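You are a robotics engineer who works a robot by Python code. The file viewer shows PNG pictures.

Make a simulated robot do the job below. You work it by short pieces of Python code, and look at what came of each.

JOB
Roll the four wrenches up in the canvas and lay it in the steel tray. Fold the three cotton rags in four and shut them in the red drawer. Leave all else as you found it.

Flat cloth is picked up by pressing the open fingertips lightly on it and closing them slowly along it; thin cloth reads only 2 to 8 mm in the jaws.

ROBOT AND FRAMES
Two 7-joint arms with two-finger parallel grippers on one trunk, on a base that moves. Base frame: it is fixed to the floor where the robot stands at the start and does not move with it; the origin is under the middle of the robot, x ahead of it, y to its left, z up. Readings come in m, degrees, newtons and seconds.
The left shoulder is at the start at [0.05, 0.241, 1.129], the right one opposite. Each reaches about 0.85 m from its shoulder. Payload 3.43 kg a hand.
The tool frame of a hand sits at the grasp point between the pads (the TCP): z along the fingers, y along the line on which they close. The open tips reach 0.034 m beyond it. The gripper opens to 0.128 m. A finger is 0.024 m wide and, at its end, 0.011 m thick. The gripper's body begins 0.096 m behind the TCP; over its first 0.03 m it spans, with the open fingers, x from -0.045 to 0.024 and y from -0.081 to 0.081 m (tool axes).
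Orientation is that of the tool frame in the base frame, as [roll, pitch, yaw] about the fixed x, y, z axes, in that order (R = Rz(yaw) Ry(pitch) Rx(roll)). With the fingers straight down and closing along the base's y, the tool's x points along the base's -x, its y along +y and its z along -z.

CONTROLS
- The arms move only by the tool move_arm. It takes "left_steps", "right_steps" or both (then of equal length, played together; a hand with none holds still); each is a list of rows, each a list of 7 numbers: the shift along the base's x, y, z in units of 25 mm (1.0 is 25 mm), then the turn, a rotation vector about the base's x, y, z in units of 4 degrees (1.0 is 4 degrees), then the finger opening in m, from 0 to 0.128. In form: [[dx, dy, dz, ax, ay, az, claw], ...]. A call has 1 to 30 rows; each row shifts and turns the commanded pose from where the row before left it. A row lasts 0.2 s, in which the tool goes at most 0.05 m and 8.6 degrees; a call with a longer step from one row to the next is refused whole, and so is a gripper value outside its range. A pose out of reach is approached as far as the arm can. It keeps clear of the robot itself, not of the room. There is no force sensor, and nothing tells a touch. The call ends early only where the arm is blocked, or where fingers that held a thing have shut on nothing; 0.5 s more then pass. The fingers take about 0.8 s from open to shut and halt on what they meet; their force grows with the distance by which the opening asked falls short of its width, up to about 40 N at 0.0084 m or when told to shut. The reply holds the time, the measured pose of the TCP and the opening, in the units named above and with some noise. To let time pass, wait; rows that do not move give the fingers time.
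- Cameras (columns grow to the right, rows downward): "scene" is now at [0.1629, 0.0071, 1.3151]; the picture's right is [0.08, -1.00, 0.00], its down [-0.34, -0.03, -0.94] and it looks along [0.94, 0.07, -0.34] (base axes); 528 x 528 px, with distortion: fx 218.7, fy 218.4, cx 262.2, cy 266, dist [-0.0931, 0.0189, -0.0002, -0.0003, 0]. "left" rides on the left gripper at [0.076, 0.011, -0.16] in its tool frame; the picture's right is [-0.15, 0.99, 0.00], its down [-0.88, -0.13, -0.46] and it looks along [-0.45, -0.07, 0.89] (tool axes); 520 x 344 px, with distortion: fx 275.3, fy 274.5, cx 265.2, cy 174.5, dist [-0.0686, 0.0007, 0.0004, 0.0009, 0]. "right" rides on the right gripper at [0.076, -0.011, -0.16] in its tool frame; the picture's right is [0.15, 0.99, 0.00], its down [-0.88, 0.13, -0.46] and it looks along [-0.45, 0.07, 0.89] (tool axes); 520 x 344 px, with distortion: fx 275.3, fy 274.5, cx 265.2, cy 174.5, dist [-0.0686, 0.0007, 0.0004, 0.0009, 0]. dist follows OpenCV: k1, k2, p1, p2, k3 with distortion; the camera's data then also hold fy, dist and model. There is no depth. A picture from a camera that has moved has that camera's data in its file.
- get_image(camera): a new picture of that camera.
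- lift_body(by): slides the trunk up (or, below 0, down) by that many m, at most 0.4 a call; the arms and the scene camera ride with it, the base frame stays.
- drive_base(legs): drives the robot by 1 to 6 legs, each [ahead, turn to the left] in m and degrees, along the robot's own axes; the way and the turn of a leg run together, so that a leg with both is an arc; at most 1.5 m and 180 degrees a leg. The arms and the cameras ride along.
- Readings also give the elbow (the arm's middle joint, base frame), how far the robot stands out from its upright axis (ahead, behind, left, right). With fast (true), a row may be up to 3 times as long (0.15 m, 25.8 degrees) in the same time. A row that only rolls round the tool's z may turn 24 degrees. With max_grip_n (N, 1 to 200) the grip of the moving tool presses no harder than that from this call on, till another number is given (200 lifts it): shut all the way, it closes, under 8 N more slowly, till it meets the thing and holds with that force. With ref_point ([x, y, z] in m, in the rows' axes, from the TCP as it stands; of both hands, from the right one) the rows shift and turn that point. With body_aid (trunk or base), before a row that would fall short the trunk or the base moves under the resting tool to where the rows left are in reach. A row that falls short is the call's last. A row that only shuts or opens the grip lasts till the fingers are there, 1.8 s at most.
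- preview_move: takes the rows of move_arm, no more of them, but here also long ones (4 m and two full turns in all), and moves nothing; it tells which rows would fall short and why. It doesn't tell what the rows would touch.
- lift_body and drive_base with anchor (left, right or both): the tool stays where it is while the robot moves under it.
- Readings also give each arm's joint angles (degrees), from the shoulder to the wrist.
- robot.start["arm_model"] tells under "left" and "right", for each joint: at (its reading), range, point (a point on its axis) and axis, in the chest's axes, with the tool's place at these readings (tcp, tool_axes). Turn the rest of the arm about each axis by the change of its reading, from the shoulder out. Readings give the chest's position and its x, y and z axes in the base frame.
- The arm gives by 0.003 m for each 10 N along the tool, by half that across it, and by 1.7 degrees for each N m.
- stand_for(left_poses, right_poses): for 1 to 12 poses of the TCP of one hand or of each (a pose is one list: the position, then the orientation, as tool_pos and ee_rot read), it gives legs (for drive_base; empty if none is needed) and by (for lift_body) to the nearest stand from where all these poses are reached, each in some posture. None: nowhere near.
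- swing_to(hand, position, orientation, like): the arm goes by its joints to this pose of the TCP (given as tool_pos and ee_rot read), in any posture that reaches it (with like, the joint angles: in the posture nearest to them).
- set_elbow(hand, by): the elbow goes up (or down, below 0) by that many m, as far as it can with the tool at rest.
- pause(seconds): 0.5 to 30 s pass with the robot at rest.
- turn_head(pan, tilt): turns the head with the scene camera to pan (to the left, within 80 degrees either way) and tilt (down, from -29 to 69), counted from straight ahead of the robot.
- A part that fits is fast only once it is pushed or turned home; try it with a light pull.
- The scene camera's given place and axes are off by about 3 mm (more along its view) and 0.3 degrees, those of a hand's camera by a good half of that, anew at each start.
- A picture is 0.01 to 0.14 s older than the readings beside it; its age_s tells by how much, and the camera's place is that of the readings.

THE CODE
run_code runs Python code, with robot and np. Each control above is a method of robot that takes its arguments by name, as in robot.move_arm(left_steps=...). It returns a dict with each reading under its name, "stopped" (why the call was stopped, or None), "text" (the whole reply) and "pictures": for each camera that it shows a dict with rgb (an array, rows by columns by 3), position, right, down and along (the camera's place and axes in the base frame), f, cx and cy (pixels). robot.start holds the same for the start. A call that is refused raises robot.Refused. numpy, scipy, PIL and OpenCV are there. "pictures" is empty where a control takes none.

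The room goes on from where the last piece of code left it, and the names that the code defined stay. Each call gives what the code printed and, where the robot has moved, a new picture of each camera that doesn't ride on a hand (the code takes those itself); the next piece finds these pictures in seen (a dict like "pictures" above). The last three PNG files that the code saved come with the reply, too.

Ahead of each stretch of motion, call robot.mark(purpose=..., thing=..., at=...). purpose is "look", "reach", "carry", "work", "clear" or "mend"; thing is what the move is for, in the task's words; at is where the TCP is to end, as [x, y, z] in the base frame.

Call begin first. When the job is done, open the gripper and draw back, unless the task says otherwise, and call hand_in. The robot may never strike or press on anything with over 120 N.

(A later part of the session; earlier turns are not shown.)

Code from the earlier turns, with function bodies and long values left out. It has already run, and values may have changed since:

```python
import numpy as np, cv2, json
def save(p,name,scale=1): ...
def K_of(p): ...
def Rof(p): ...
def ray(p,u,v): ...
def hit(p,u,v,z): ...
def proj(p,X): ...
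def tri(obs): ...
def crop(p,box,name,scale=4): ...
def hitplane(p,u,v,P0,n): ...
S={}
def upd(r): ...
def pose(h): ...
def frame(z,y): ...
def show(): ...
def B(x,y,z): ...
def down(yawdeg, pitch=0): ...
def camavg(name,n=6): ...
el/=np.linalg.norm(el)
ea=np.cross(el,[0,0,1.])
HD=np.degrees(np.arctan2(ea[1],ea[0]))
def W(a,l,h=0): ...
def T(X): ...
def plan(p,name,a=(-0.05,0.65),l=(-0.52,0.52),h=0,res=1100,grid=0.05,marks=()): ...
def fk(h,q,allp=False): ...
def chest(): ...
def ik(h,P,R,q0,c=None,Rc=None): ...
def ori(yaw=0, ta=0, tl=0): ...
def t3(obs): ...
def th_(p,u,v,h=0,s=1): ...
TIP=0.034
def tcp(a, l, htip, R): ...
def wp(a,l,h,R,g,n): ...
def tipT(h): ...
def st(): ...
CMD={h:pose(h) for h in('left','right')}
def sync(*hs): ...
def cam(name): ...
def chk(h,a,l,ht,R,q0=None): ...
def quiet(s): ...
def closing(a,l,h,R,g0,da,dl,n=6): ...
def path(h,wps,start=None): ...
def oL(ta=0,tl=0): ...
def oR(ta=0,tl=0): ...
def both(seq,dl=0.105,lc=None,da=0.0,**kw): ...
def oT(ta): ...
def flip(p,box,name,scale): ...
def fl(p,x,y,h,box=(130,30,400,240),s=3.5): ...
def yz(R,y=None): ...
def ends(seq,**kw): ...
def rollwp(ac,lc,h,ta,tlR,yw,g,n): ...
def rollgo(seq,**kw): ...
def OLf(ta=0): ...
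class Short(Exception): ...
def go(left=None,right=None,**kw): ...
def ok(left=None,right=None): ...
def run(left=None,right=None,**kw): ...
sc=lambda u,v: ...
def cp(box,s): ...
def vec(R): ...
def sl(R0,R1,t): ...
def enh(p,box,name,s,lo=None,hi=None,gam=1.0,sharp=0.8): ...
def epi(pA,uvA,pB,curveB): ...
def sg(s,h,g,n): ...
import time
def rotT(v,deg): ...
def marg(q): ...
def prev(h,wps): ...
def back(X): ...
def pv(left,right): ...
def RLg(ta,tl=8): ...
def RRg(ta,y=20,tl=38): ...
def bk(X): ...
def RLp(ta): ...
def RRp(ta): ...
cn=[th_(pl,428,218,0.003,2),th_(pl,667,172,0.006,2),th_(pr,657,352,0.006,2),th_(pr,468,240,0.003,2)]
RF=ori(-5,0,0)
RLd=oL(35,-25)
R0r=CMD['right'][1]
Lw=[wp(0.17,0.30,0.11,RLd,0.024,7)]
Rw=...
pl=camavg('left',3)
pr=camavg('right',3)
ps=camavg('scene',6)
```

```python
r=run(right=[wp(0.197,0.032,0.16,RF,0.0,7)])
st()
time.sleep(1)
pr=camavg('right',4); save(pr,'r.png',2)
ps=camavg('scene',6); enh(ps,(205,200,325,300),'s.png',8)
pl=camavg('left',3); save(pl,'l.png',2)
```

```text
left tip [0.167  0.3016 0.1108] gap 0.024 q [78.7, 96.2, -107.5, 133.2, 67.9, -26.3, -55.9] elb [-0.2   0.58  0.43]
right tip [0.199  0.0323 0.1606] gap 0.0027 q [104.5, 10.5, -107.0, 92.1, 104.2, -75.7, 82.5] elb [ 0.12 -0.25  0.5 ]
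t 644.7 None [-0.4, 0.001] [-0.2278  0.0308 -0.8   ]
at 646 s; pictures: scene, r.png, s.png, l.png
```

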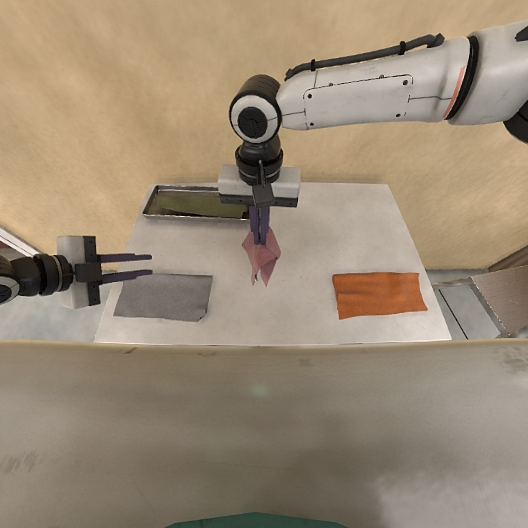

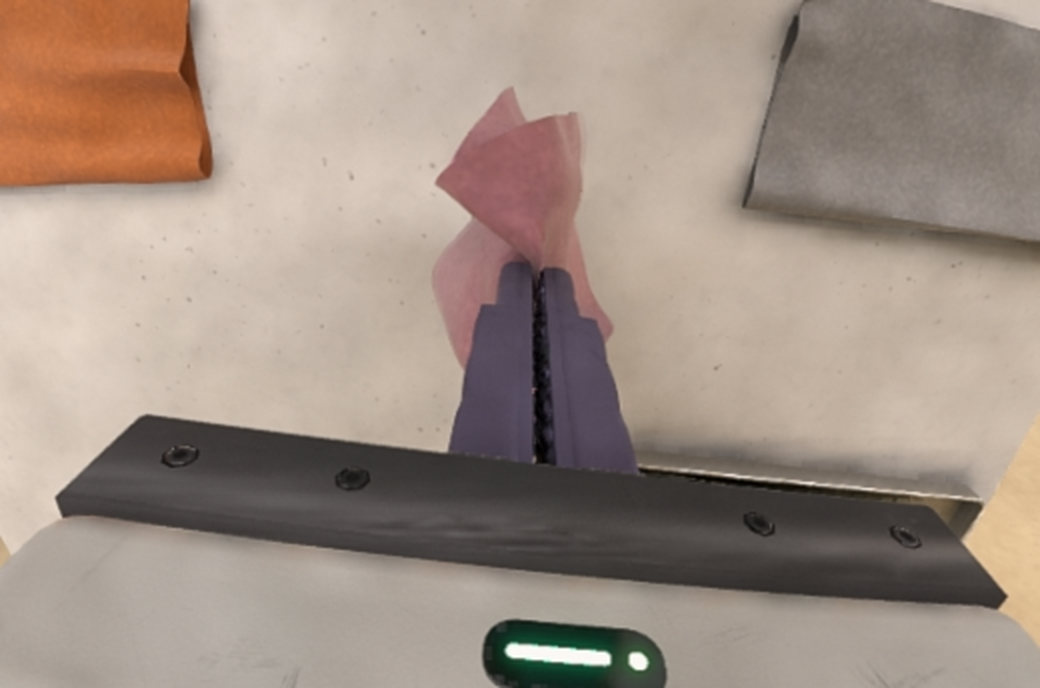

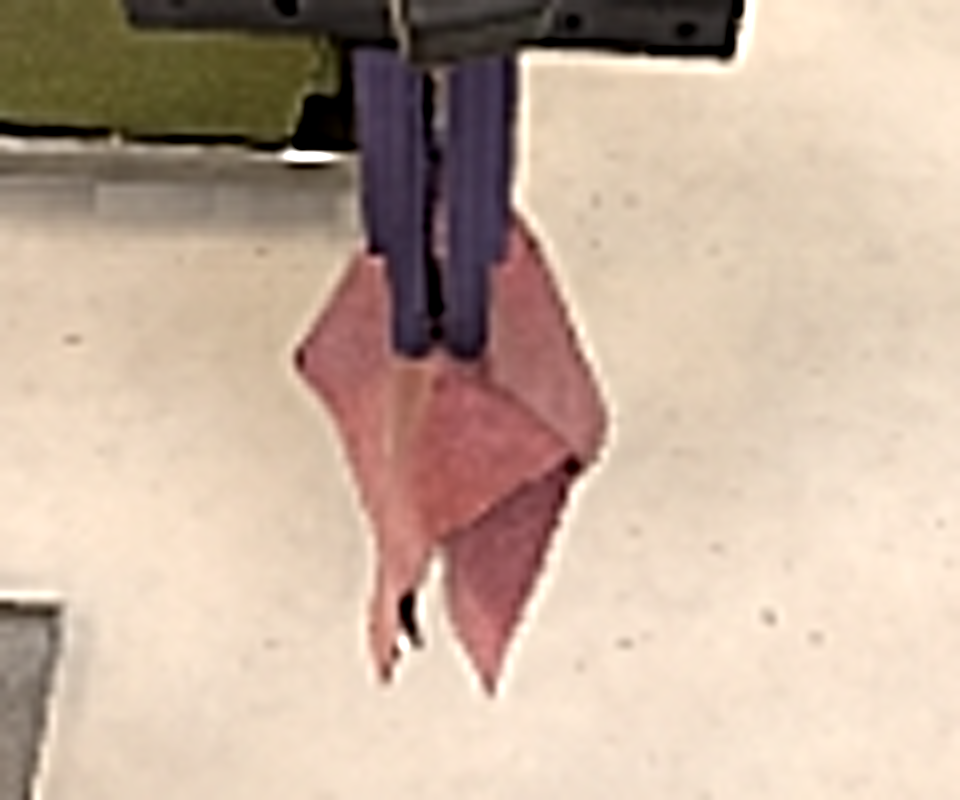

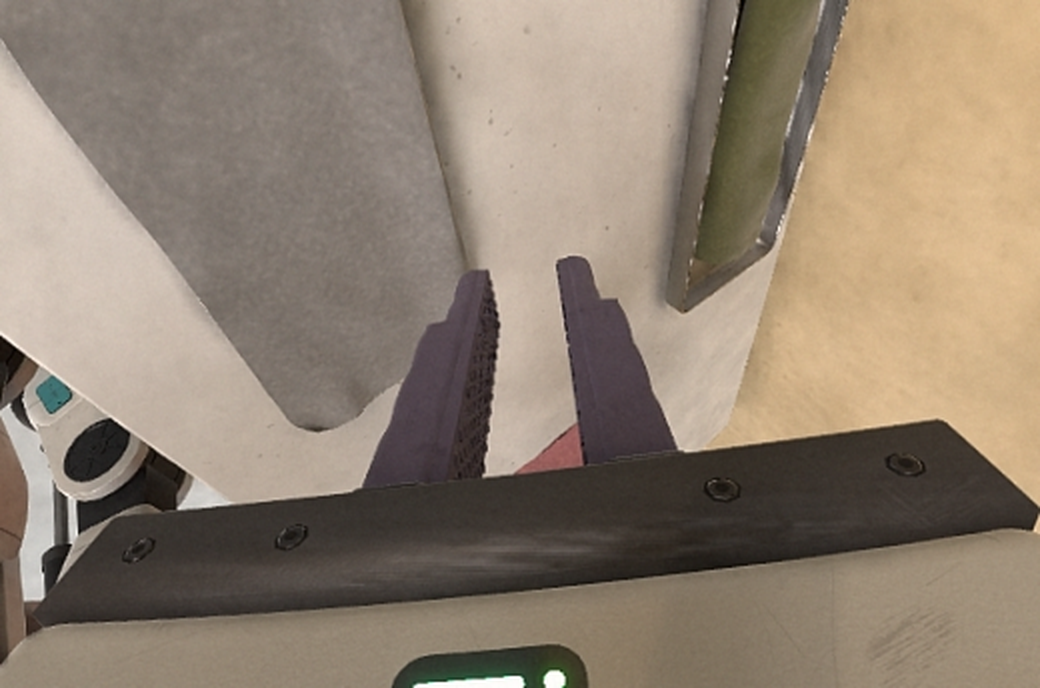

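```python
robot.mark(purpose='reach',thing='red drawer',at=list(map(float,W(-0.03,0.02,-0.11))))
r=upd(robot.drive_base(legs=[[-0.275,0]]))
cam('left'); sync(); st(); print(S['robot x, y, heading'], HD)
ps=camavg('scene',6); save(ps,'s.png',2)
pl=camavg('left',3); save(pl,'l.png',2)
pr=camavg('right',3); save(pr,'r.png',2)
```

```text
left tip [-0.1125  0.3017  0.1114] gap 0.024 q [78.7, 96.3, -107.5, 133.2, 67.7, -26.2, -55.7] elb [-0.48  0.58  0.43]
right tip [-0.0811  0.0324  0.161 ] gap 0.0027 q [104.5, 10.5, -107.0, 92.2, 104.1, -75.6, 82.6] elb [-0.16 -0.25  0.5 ]
t 647.9 None [-0.4, 0.001] [-0.5142  0.0279 -0.8   ]
[1.6491, 0.344, -177.5] -177.64980571984756
at 649 s; pictures: scene, s.png, l.png, r.png
```

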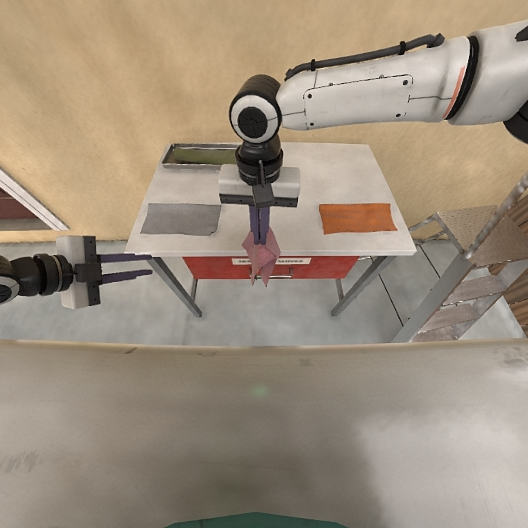

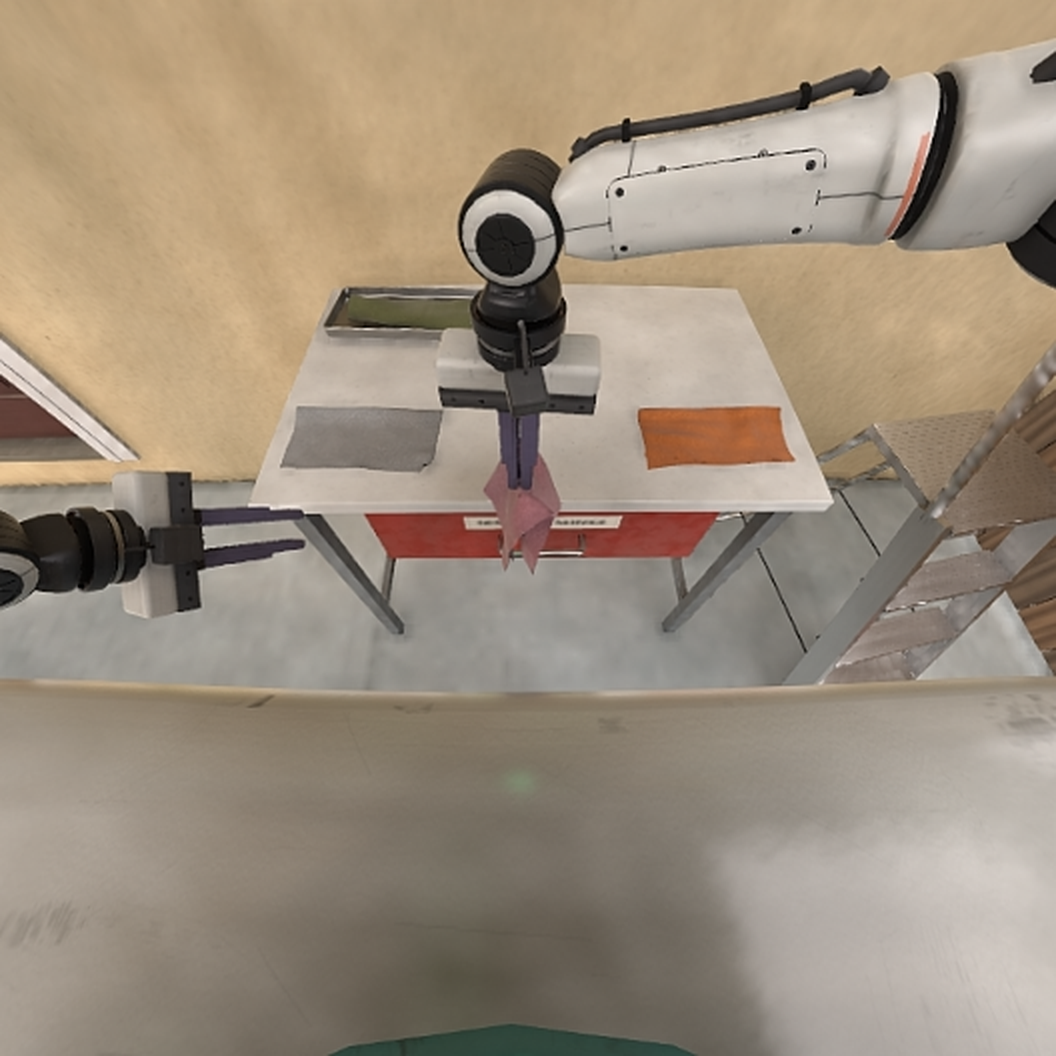

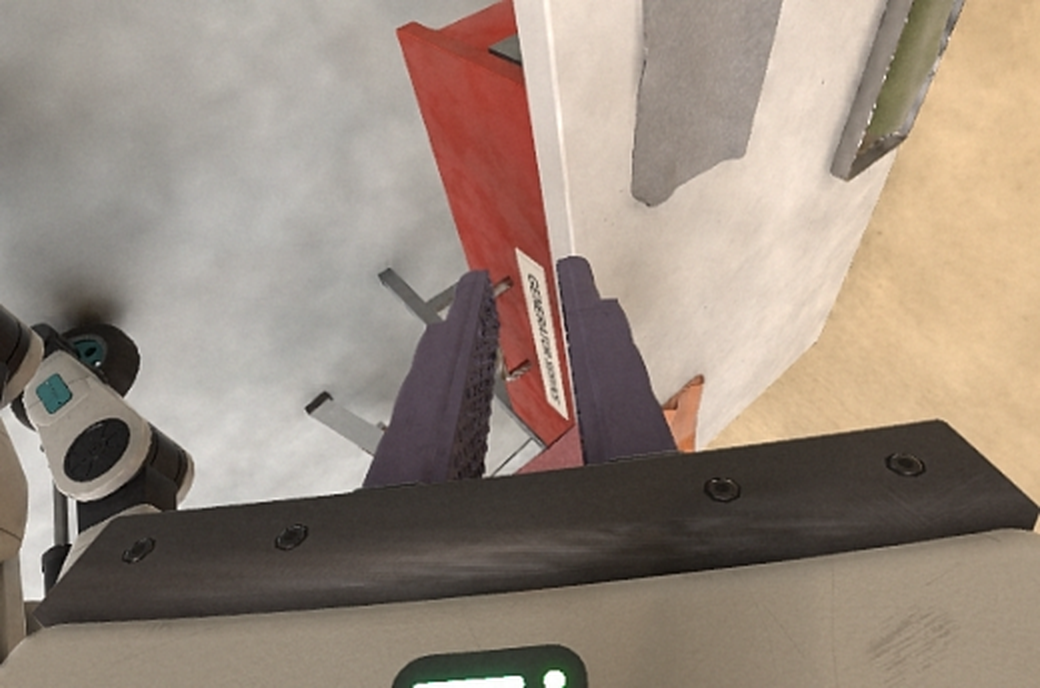

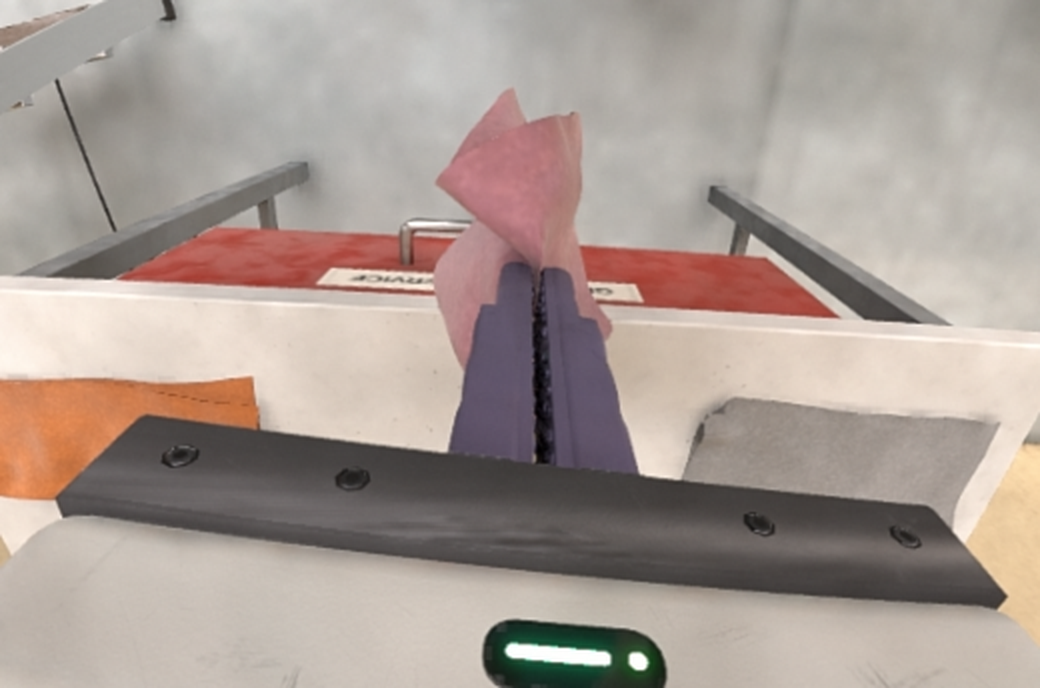

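```python
pr=camavg('right',8); pl=camavg('left',8); ps=camavg('scene',10)
enh(pr,(185,95,255,150),'r.png',13); enh(pl,(225,115,295,215),'l.png',9); enh(ps,(240,250,320,295),'s.png',12)
print('edge',[th_(pr,*uv,0,2) for uv in ((100,292),(400,305),(800,331))], [th_(pl,*uv,0,2) for uv in ((549,20),(574,250))])
print('corner BL',t3([(pl,397/2,28/2),(pr,765/2,257/2)]),t3([(pl,397/2,28/2),(ps,388/2,557/2)]),'BR',t3([(pr,218/2,227/2),(ps,692/2,556/2)]))
```

```text
edge [array([-0.0025, -0.2744,  0.    ]), array([-0.0041, -0.0548,  0.    ]), array([-0.0016,  0.2314,  0.    ])] [array([-0.003 ,  0.3376,  0.    ]), array([-0.002 ,  0.1786,  0.    ])]
corner BL (array([ 0.0039,  0.2863, -0.2046]), array([0.0001, 0.0001])) (array([-0.001 ,  0.2918, -0.1888]), array([0.0018, 0.0018])) BR (array([ 0.0091, -0.3001, -0.2106]), array([0.0041, 0.0041]))
at 649 s; pictures: r.png, l.png, s.png
```

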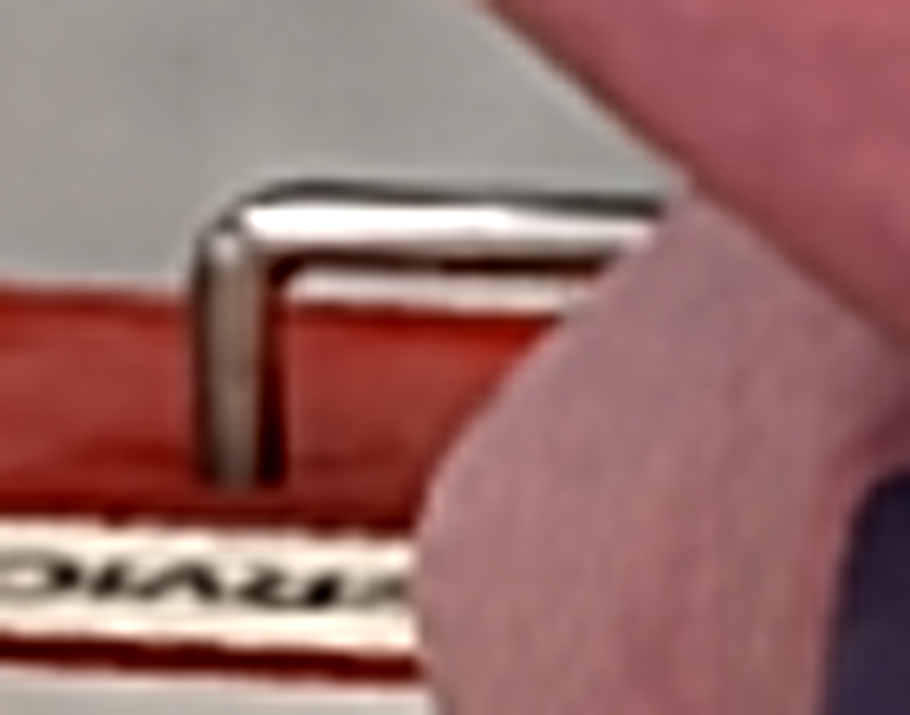

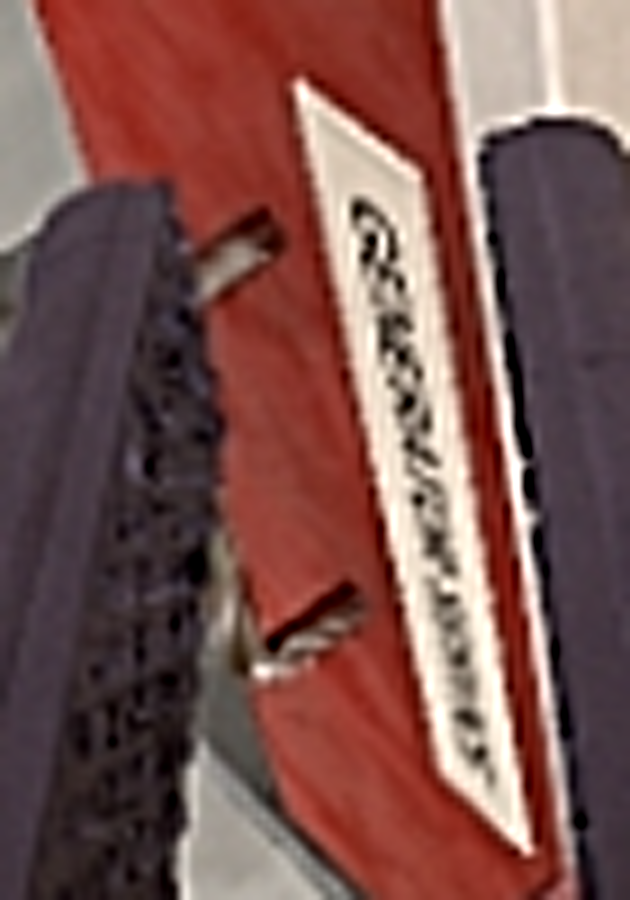

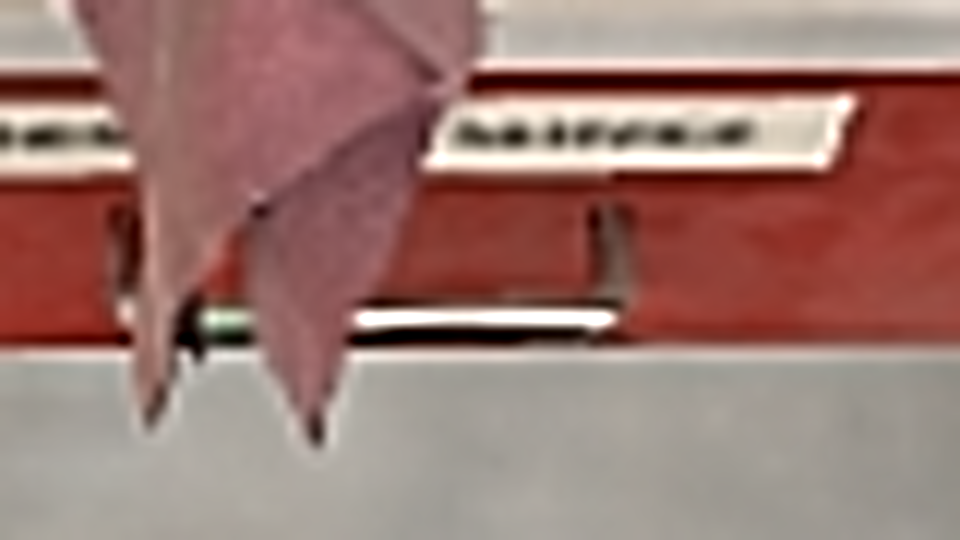

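```python
a13=cp((185,95),13); a9=cp((225,115),9); a12=cp((240,250),12)
print('post R base',t3([(pr,*a13(243,488)),(pl,*a9(358,600))]),t3([(pr,*a13(243,488)),(ps,*a12(608,215))]))
print('bend R',t3([(pr,*a13(238,222)),(pl,*a9(255,662))]),t3([(pr,*a13(238,222)),(ps,*a12(618,322))]))
print('post L base',t3([(ps,*a12(125,218)),(pl,*a9(277,228))]))
for ta,tl in ((55,-30),(60,-35),(50,-35)):
    Rg=oL(ta,tl)
    for ta2,aE in ((20,-0.25),(25,-0.24),(35,-0.24),(ta,-0.22)):
        w=[wp(-0.08,0.06,-0.07,Rg,0.03,6),wp(-0.025,0.0,-0.118,Rg,0.03,2),wp(aE,0.0,-0.125,oL(ta2,tl),0,8)]
        print(ta,tl,ta2,aE,prev('left',w)[:150])
```

```text
post R base (array([ 0.0018, -0.0732, -0.1104]), array([0.0017, 0.0017])) (array([-0.0008, -0.0689, -0.0998]), array([0.0019, 0.0019]))
bend R (array([-0.0321, -0.0732, -0.1143]), array([0.0001, 0.0001])) (array([-0.0369, -0.0685, -0.0978]), array([0.0012, 0.0012]))
post L base (array([-0.0003,  0.0723, -0.1049]), array([0.0009, 0.0009]))
55 -30 20 -0.25 ok
55 -30 25 -0.24 ok
55 -30 35 -0.24 ok
55 -30 55 -0.22 left hand would fall short: row 15, 16 (row 15: the arm would meet the robot's body; short by 0.015 m and 0.0 degrees; no clear posture reaches the la
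60 -35 20 -0.25 ok
60 -35 25 -0.24 ok
60 -35 35 -0.24 ok
60 -35 60 -0.22 left hand would fall short: row 15, 16 (row 15: the arm would meet the robot's body; short by 0.015 m and 0.0 degrees; no clear posture reaches the la
50 -35 20 -0.25 ok
50 -35 25 -0.24 ok
50 -35 35 -0.24 ok
50 -35 50 -0.22 left hand would fall short: row 16 (row 16: the arm would meet the robot's body; short by 0.02 m and 0.0 degrees; no clear posture reaches the last po
at 649 s; pictures: scene
```

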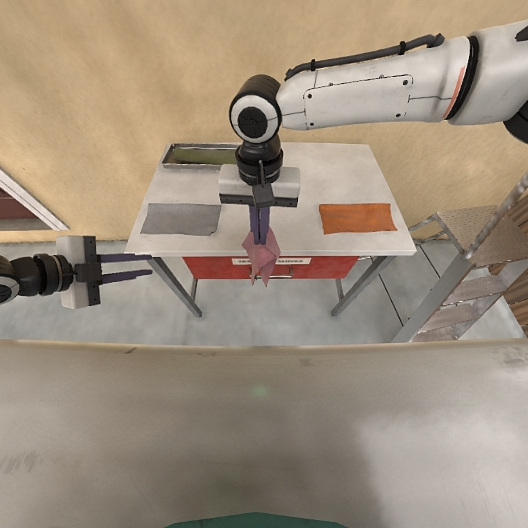

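```python
Rg=oL(40,-30); fg=vec(Rg)[2]; fg=np.array([Rg.apply([0,0,1])@ea,Rg.apply([0,0,1])@el,Rg.apply([0,0,1])[2]])
BAR=np.array([-0.032,0.008,-0.112]); TG=BAR+0.016*fg; PG=TG-0.045*fg; print(TG,PG)
print(prev('left',[wp(*PG,Rg,0.026,6),wp(*TG,Rg,0.026,2),wp(*(TG+[-0.22,0,0]),Rg,0,8)]))
RF0=ori(0,0,0)
robot.mark(purpose='reach',thing='handle of the red drawer',at=list(map(float,tcp(*TG,Rg))))
r=run(left=[wp(-0.10,0.16,0.0,Rg,0.026,5),wp(*PG,Rg,0.026,5)],right=[wp(-0.095,-0.17,0.15,RF0,0,8),wp(-0.10,-0.19,0.15,RF0,0,2)])
st()
pl=camavg('left',6); save(pl,'l.png',2)
ps=camavg('scene',6); enh(ps,(170,220,370,330),'s.png',5)
```

```text
[-2.30932736e-02 -3.46944695e-18 -1.22614623e-01] [-0.04814344  0.0225     -0.092761  ]
left hand would fall short: row 16 (row 16: the arm would meet the robot's body; short by 0.022 m and 0.0 degrees; no clear posture reaches the last pose from here; it does with the base -0.1 m ahead and 0.0 to the left; it does w
left tip [-0.0472  0.0216 -0.0933] gap 0.027 q [44.6, 30.5, -99.6, 93.5, -8.1, -33.2, 13.8] elb [-0.27  0.41  0.23]
right tip [-0.0992 -0.1907  0.149 ] gap 0.0027 q [108.7, 49.9, -114.6, 114.3, 97.2, -76.1, 60.6] elb [-0.26 -0.44  0.49]
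t 651.8 None [-0.4, 0.001] [-0.514   0.0279 -0.8   ]
at 655 s; pictures: scene, l.png, s.png
```

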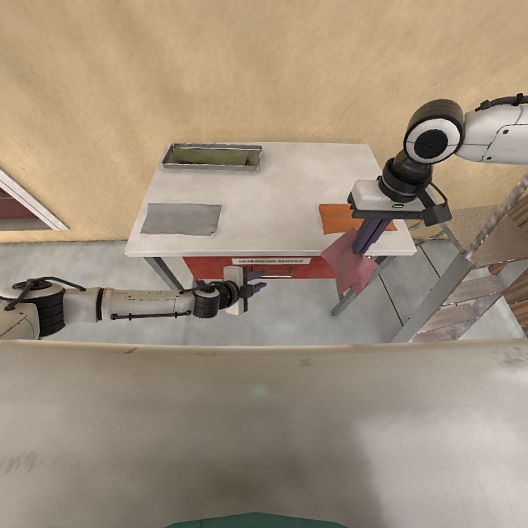

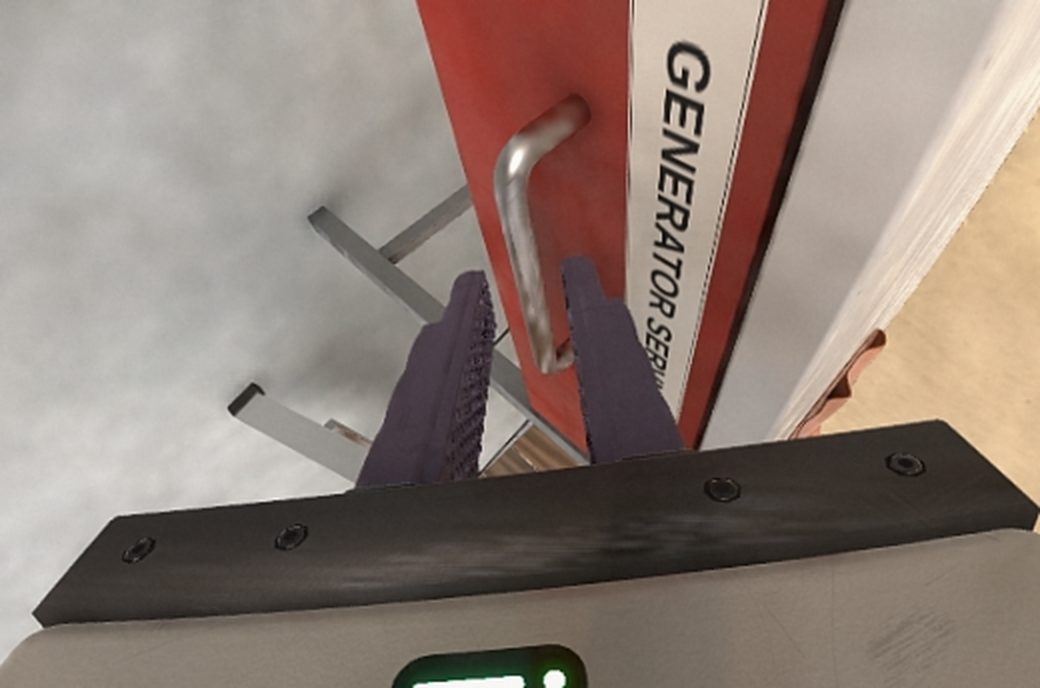

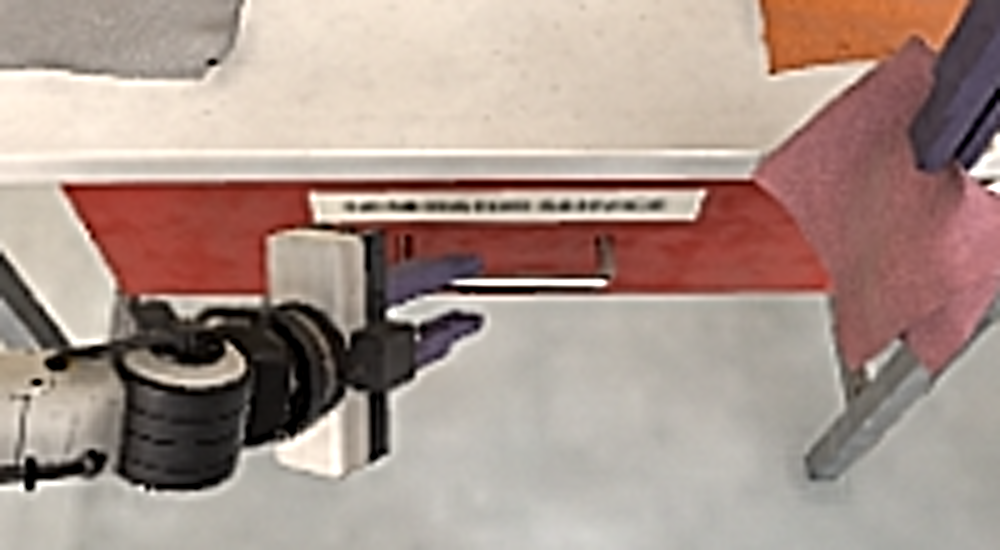

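```python
def fT(R): v=R.apply([0,0,1]); return np.array([v@ea,v@el,v[2]])
for l in (0.055,0.0,-0.06): print(l,(np.array(proj(pl,W(-0.032,l,-0.112)))*2).round())
print((np.array(proj(pl,W(0.002,0.072,-0.112)))*2).round())
def hb(a,ta,g,n,l=0.008,dh=0): R=oL(ta,-30); return wp(*(np.array([a,l,-0.112+dh])+0.016*fT(R)),R,g,n)
print(prev('left',[hb(-0.032,40,0.026,2),hb(-0.17,40,0,4),hb(-0.25,24,0,4)]))
```

```text
0.055 [[512. 181.]]
0.0 [[532. 280.]]
-0.06 [[546. 353.]]
[[575.  91.]]
ok
at 655 s; pictures: scene
```

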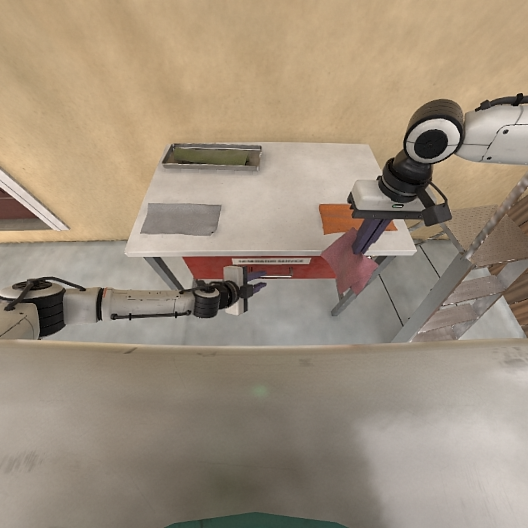

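```python
r=run(left=[hb(-0.0328,40,0.025,4),hb(-0.033,40,0.0,4),hb(-0.0335,40,0.0,2)])
print(S['left_finger_gap'],tipT('left'))
if 0.005<S['left_finger_gap']<0.016:
    robot.mark(purpose='work',thing='red drawer',at=list(map(float,hb(-0.25,24,0,1)[0])))
    r=run(left=[hb(-0.043,40,0,2),hb(-0.093,40,0,4)])
    st()
pl=camavg('left',3); save(pl,'l.png',2)
pr=camavg('right',3); save(pr,'r.png',2)
```

```text
0.0117 [-0.02195931 -0.00019257 -0.12257038]
left tip [-0.0766 -0.0002 -0.1225] gap 0.0117 q [37.3, 26.3, -97.7, 89.9, -16.4, -35.4, 16.7] elb [-0.29  0.39  0.2 ]
right tip [-0.0986 -0.1903  0.1488] gap 0.0027 q [108.7, 49.8, -114.6, 114.3, 97.2, -76.1, 60.7] elb [-0.26 -0.44  0.49]
t 659.1 None [-0.4, 0.001] [-0.514   0.0279 -0.8   ]
at 659 s; pictures: scene, l.png, r.png
```

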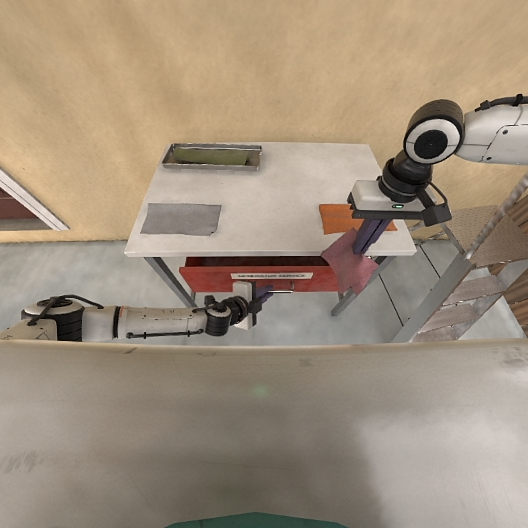

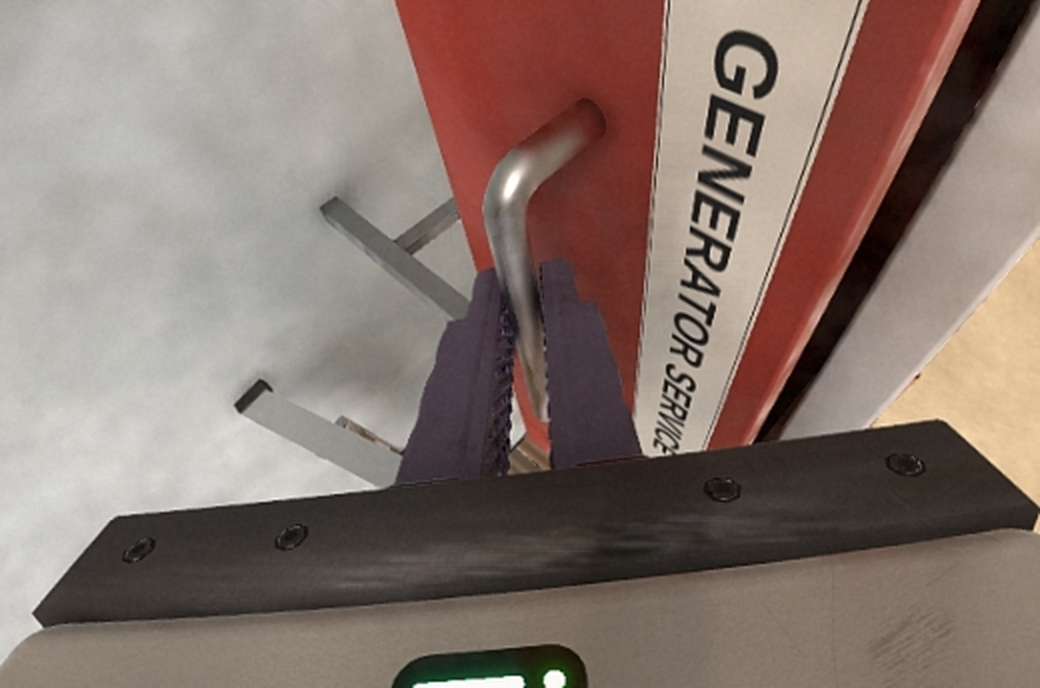

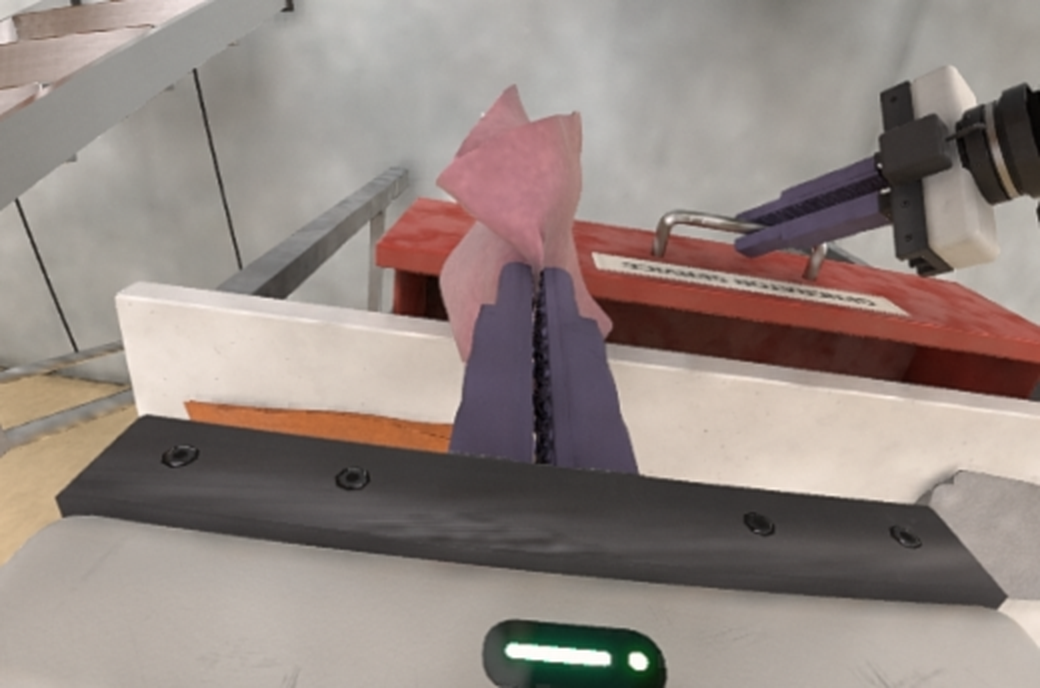

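```python
r=run(left=[hb(-0.17,36,0,5),hb(-0.235,26,0,5),hb(-0.265,21,0,3)])
st(); print(T(hb(-0.265,21,0,1)[0]+hb(-0.265,21,0,1)[1].apply([0,0,TIP])))
pl=camavg('left',3); save(pl,'l.png',2)
pr=camavg('right',4); save(pr,'r.png',2)
ps=camavg('scene',6); enh(ps,(130,200,410,360),'s.png',3.7,gam=0.8)
```

```text
left tip [-0.2504 -0.0003 -0.1234] gap 0.0117 q [31.6, 31.4, -103.8, 110.0, -5.9, -48.6, 15.7] elb [-0.32  0.42  0.19]
right tip [-0.0988 -0.1903  0.1489] gap 0.0027 q [108.6, 49.8, -114.7, 114.3, 97.2, -76.1, 60.8] elb [-0.26 -0.44  0.49]
t 662.1 None [-0.4, 0.001] [-0.514   0.0279 -0.8   ]
[-2.60034308e-01 -1.36548498e-17 -1.24936070e-01]
at 662 s; pictures: scene, l.png, r.png, s.png
```

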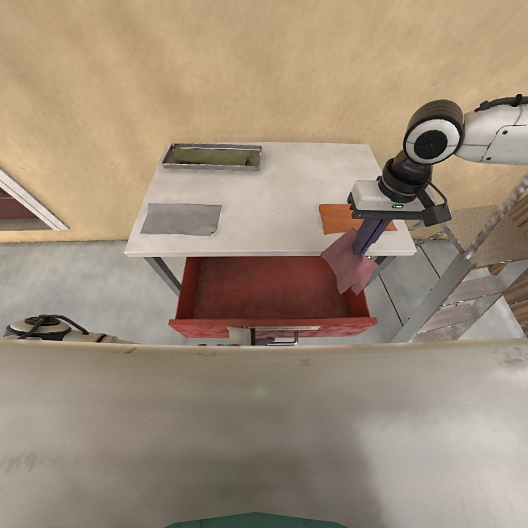

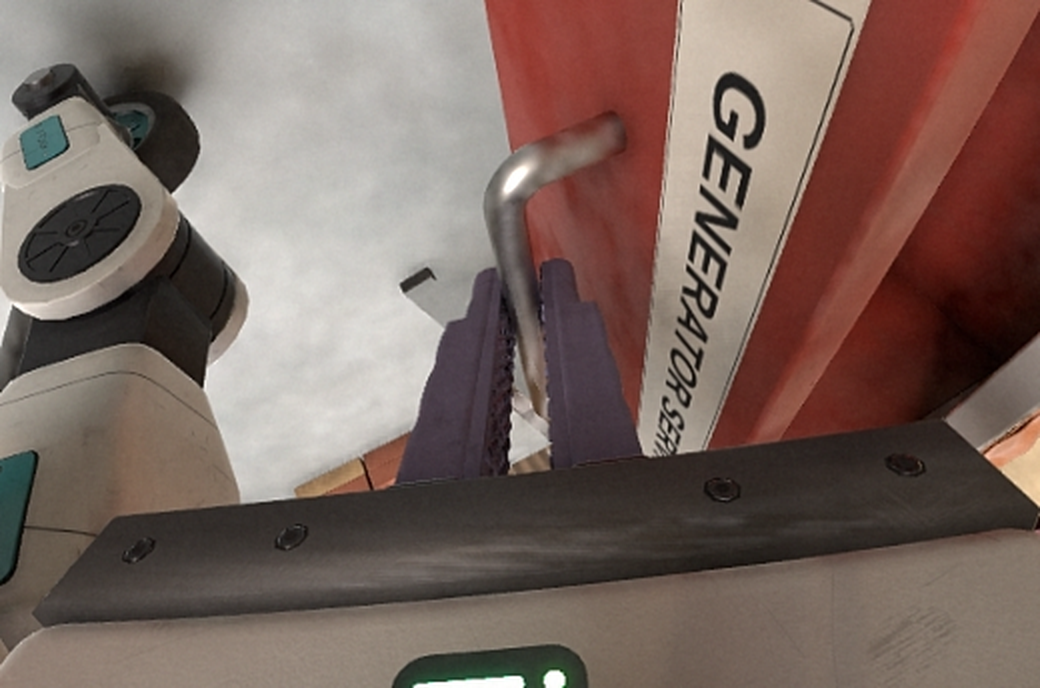

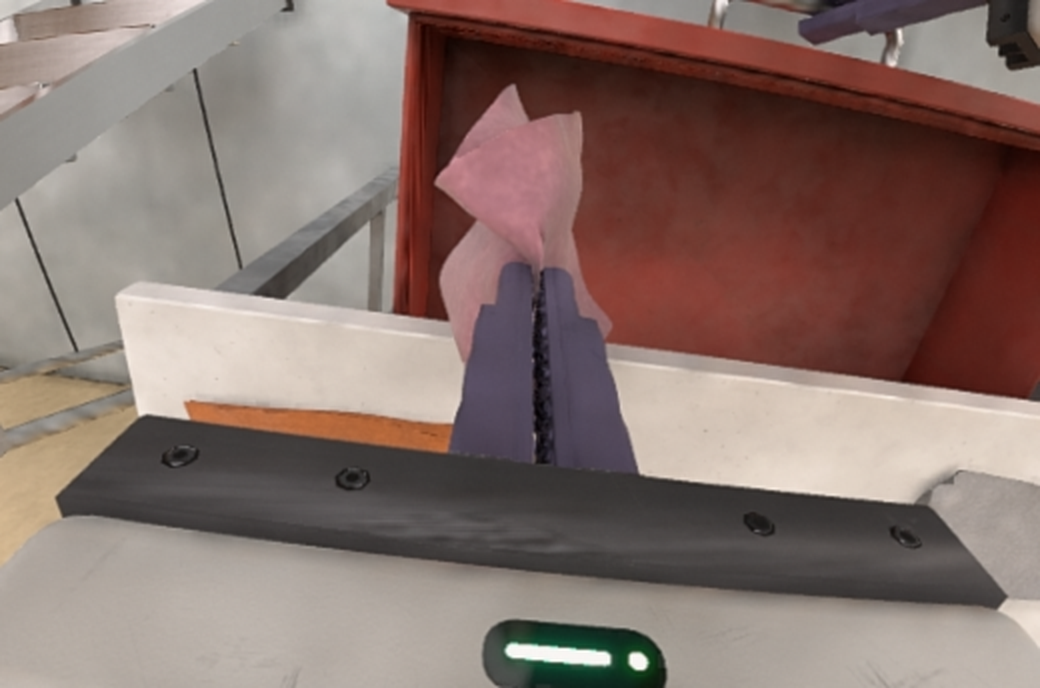

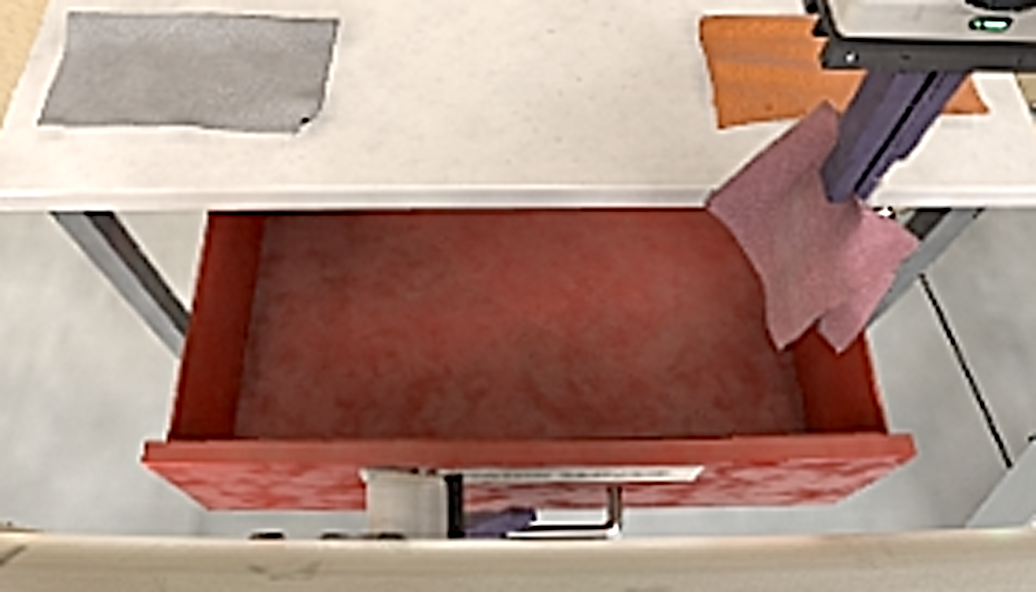

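```python
c37=cp((130,200),3.7)
for uv in ((990,175),(950,268),(910,358)): print('L',epi(pr,(uv[0]/2,uv[1]/2),ps,[c37(265,213),c37(250,320),c37(235,437),c37(225,510)]))
for uv in ((436,150),(431,220)): print('R',epi(pr,(uv[0]/2,uv[1]/2),ps,[c37(760,213),c37(790,345),c37(806,432),c37(820,510)]))
print('front top corners',t3([(pr,388/2,5/2),(ps,*c37(913,452))]), th_(pr,412,14,-0.032,2),th_(pr,1030,130,-0.032,2))
print('front floor line',[th_(pr,*uv,-0.185,2) for uv in ((445,40),(700,85),(1003,147))])
print('wall top',[th_(ps,*c37(*uv),-0.06) for uv in ((170,440),(207,215),(886,432))],[th_(pr,*uv,-0.06,2) for uv in ((410,20),(394,300))])
```

```text
L (array([-0.1642,  0.2814, -0.2177]), 0.0005555699648073843)
L (array([-0.0617,  0.282 , -0.2145]), 0.0008550570803695871)
L (array([ 0.0488,  0.2841, -0.2131]), 0.0007925275745860738)
R (array([-0.0948, -0.283 , -0.2165]), 0.0004128806852238097)
R (array([-0.0249, -0.2828, -0.2176]), 0.000272884222045388)
front top corners (array([-0.2052, -0.3018, -0.0623]), array([0.003, 0.003])) [-0.198  -0.2775 -0.032 ] [-0.2015  0.1364 -0.032 ]
front floor line [array([-0.1918, -0.2787, -0.185 ]), array([-0.1903, -0.0535, -0.185 ]), array([-0.1926,  0.2536, -0.185 ])]
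wall top [array([-0.1942,  0.2825, -0.06  ]), array([ 0.0148,  0.2878, -0.06  ]), array([-0.1908, -0.2847, -0.06  ])] [array([-0.1962, -0.2842, -0.06  ]), array([ 0.0013, -0.2847, -0.06  ])]
at 662 s; pictures: none, as the robot has not moved
```

```python
Rh=oL(21,-30); f_=fT(Rh); B0=np.array([-0.2555,0.008,-0.112])
RO=oL(5,-52)
robot.mark(purpose='clear',thing='handle of the red drawer',at=list(map(float,tcp(-0.11,0.2,0.03,RO))))
r=run(left=[hb(-0.256,21,0,1),hb(-0.2555,21,0.026,3),wp(*(B0-0.035*f_),Rh,0.026,3),wp(-0.265,0.09,0.015,oL(15,-38),0.03,4),wp(-0.11,0.2,0.03,RO,0.04,6)])
st()
pl=camavg('left',10); save(pl,'l.png',2)
pr=camavg('right',10); save(pr,'r.png',2)
```

```text
left tip [-0.1086  0.1992  0.0291] gap 0.0398 q [66.0, 65.7, -104.1, 96.6, 144.0, -39.7, -106.4] elb [-0.33  0.55  0.37]
right tip [-0.0991 -0.1903  0.1491] gap 0.0027 q [108.7, 49.8, -114.7, 114.3, 97.2, -76.1, 60.7] elb [-0.26 -0.44  0.49]
t 667.0 None [-0.4, 0.001] [-0.514   0.0279 -0.8   ]
at 667 s; pictures: scene, l.png, r.png
```

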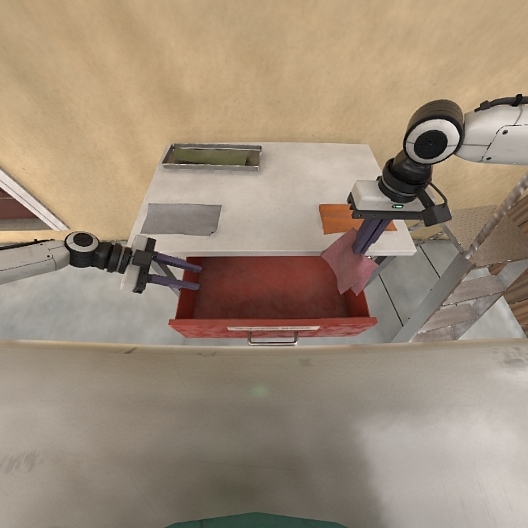

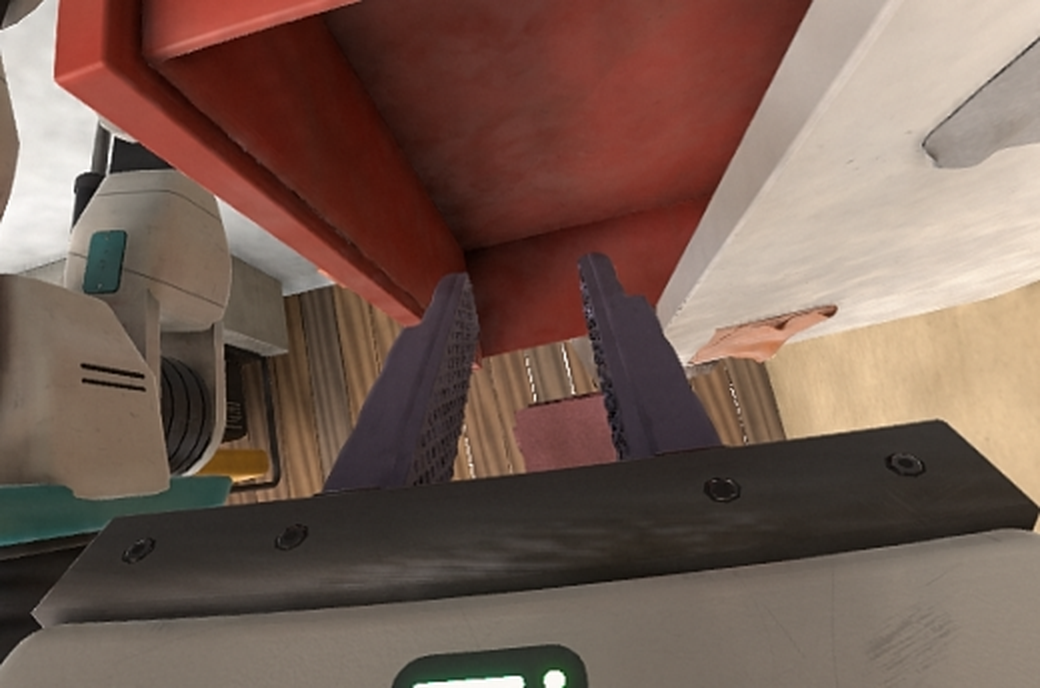

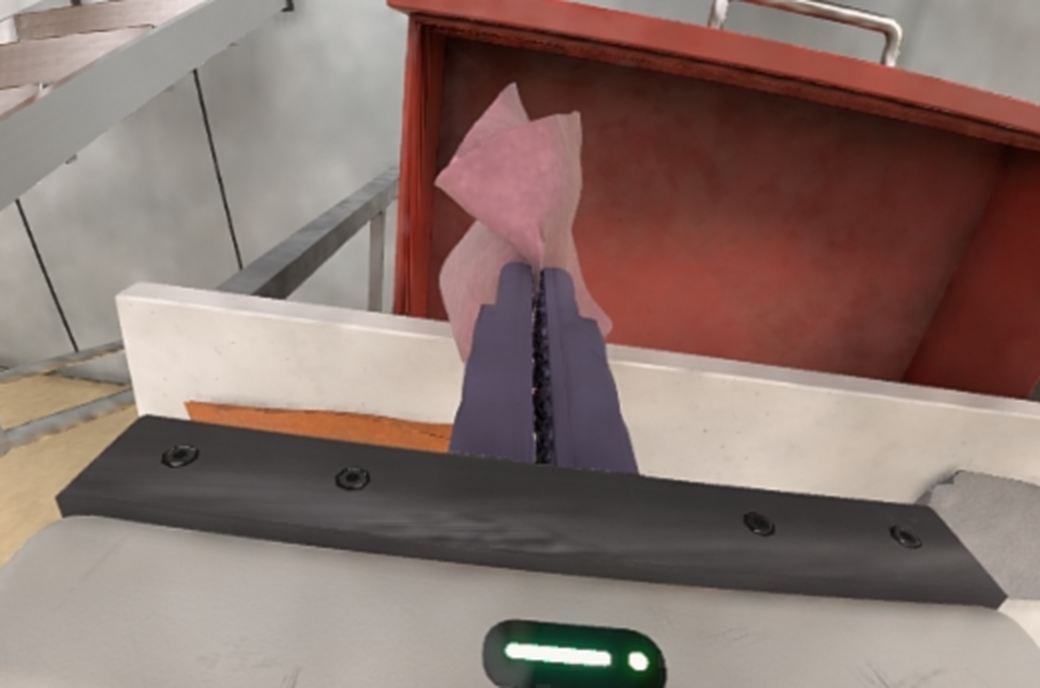

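```python
print('floor corner R',t3([(pl,467/2,250/2),(pr,444/2,39/2)]))
for uv in ((560,229),(680,201)): print('floor R',epi(pl,(uv[0]/2,uv[1]/2),pr,[(222,19.5),(218,75),(215.5,110),(212,158)]))
for uv in ((530,347),(575,339)): print('wall top R',epi(pl,(uv[0]/2,uv[1]/2),pr,[(211,14),(207,75),(204,150)]))
print('front top corner L',th_(pl,56,78,-0.032,2),th_(pl,103,60,-0.032,2))
ps=camavg('scene',6)
enh(pl,(240,180,330,245),'l.png',10); enh(ps,(305,215,395,305),'s.png',10)
```

```text
floor corner R (array([-0.1938, -0.2806, -0.1914]), array([0.0007, 0.0007]))
floor R (array([-0.0688, -0.2793, -0.1904]), 0.000438738574527011)
floor R (array([ 0.0826, -0.2797, -0.1955]), 0.008476083335980307)
wall top R (array([-0.1384, -0.273 , -0.044 ]), 0.00027322788364742104)
wall top R (array([-0.0813, -0.2717, -0.0414]), 0.0008432343187462118)
front top corner L [-0.2185  0.2897 -0.032 ] [-0.2033  0.2901 -0.032 ]
at 667 s; pictures: l.png, s.png
```

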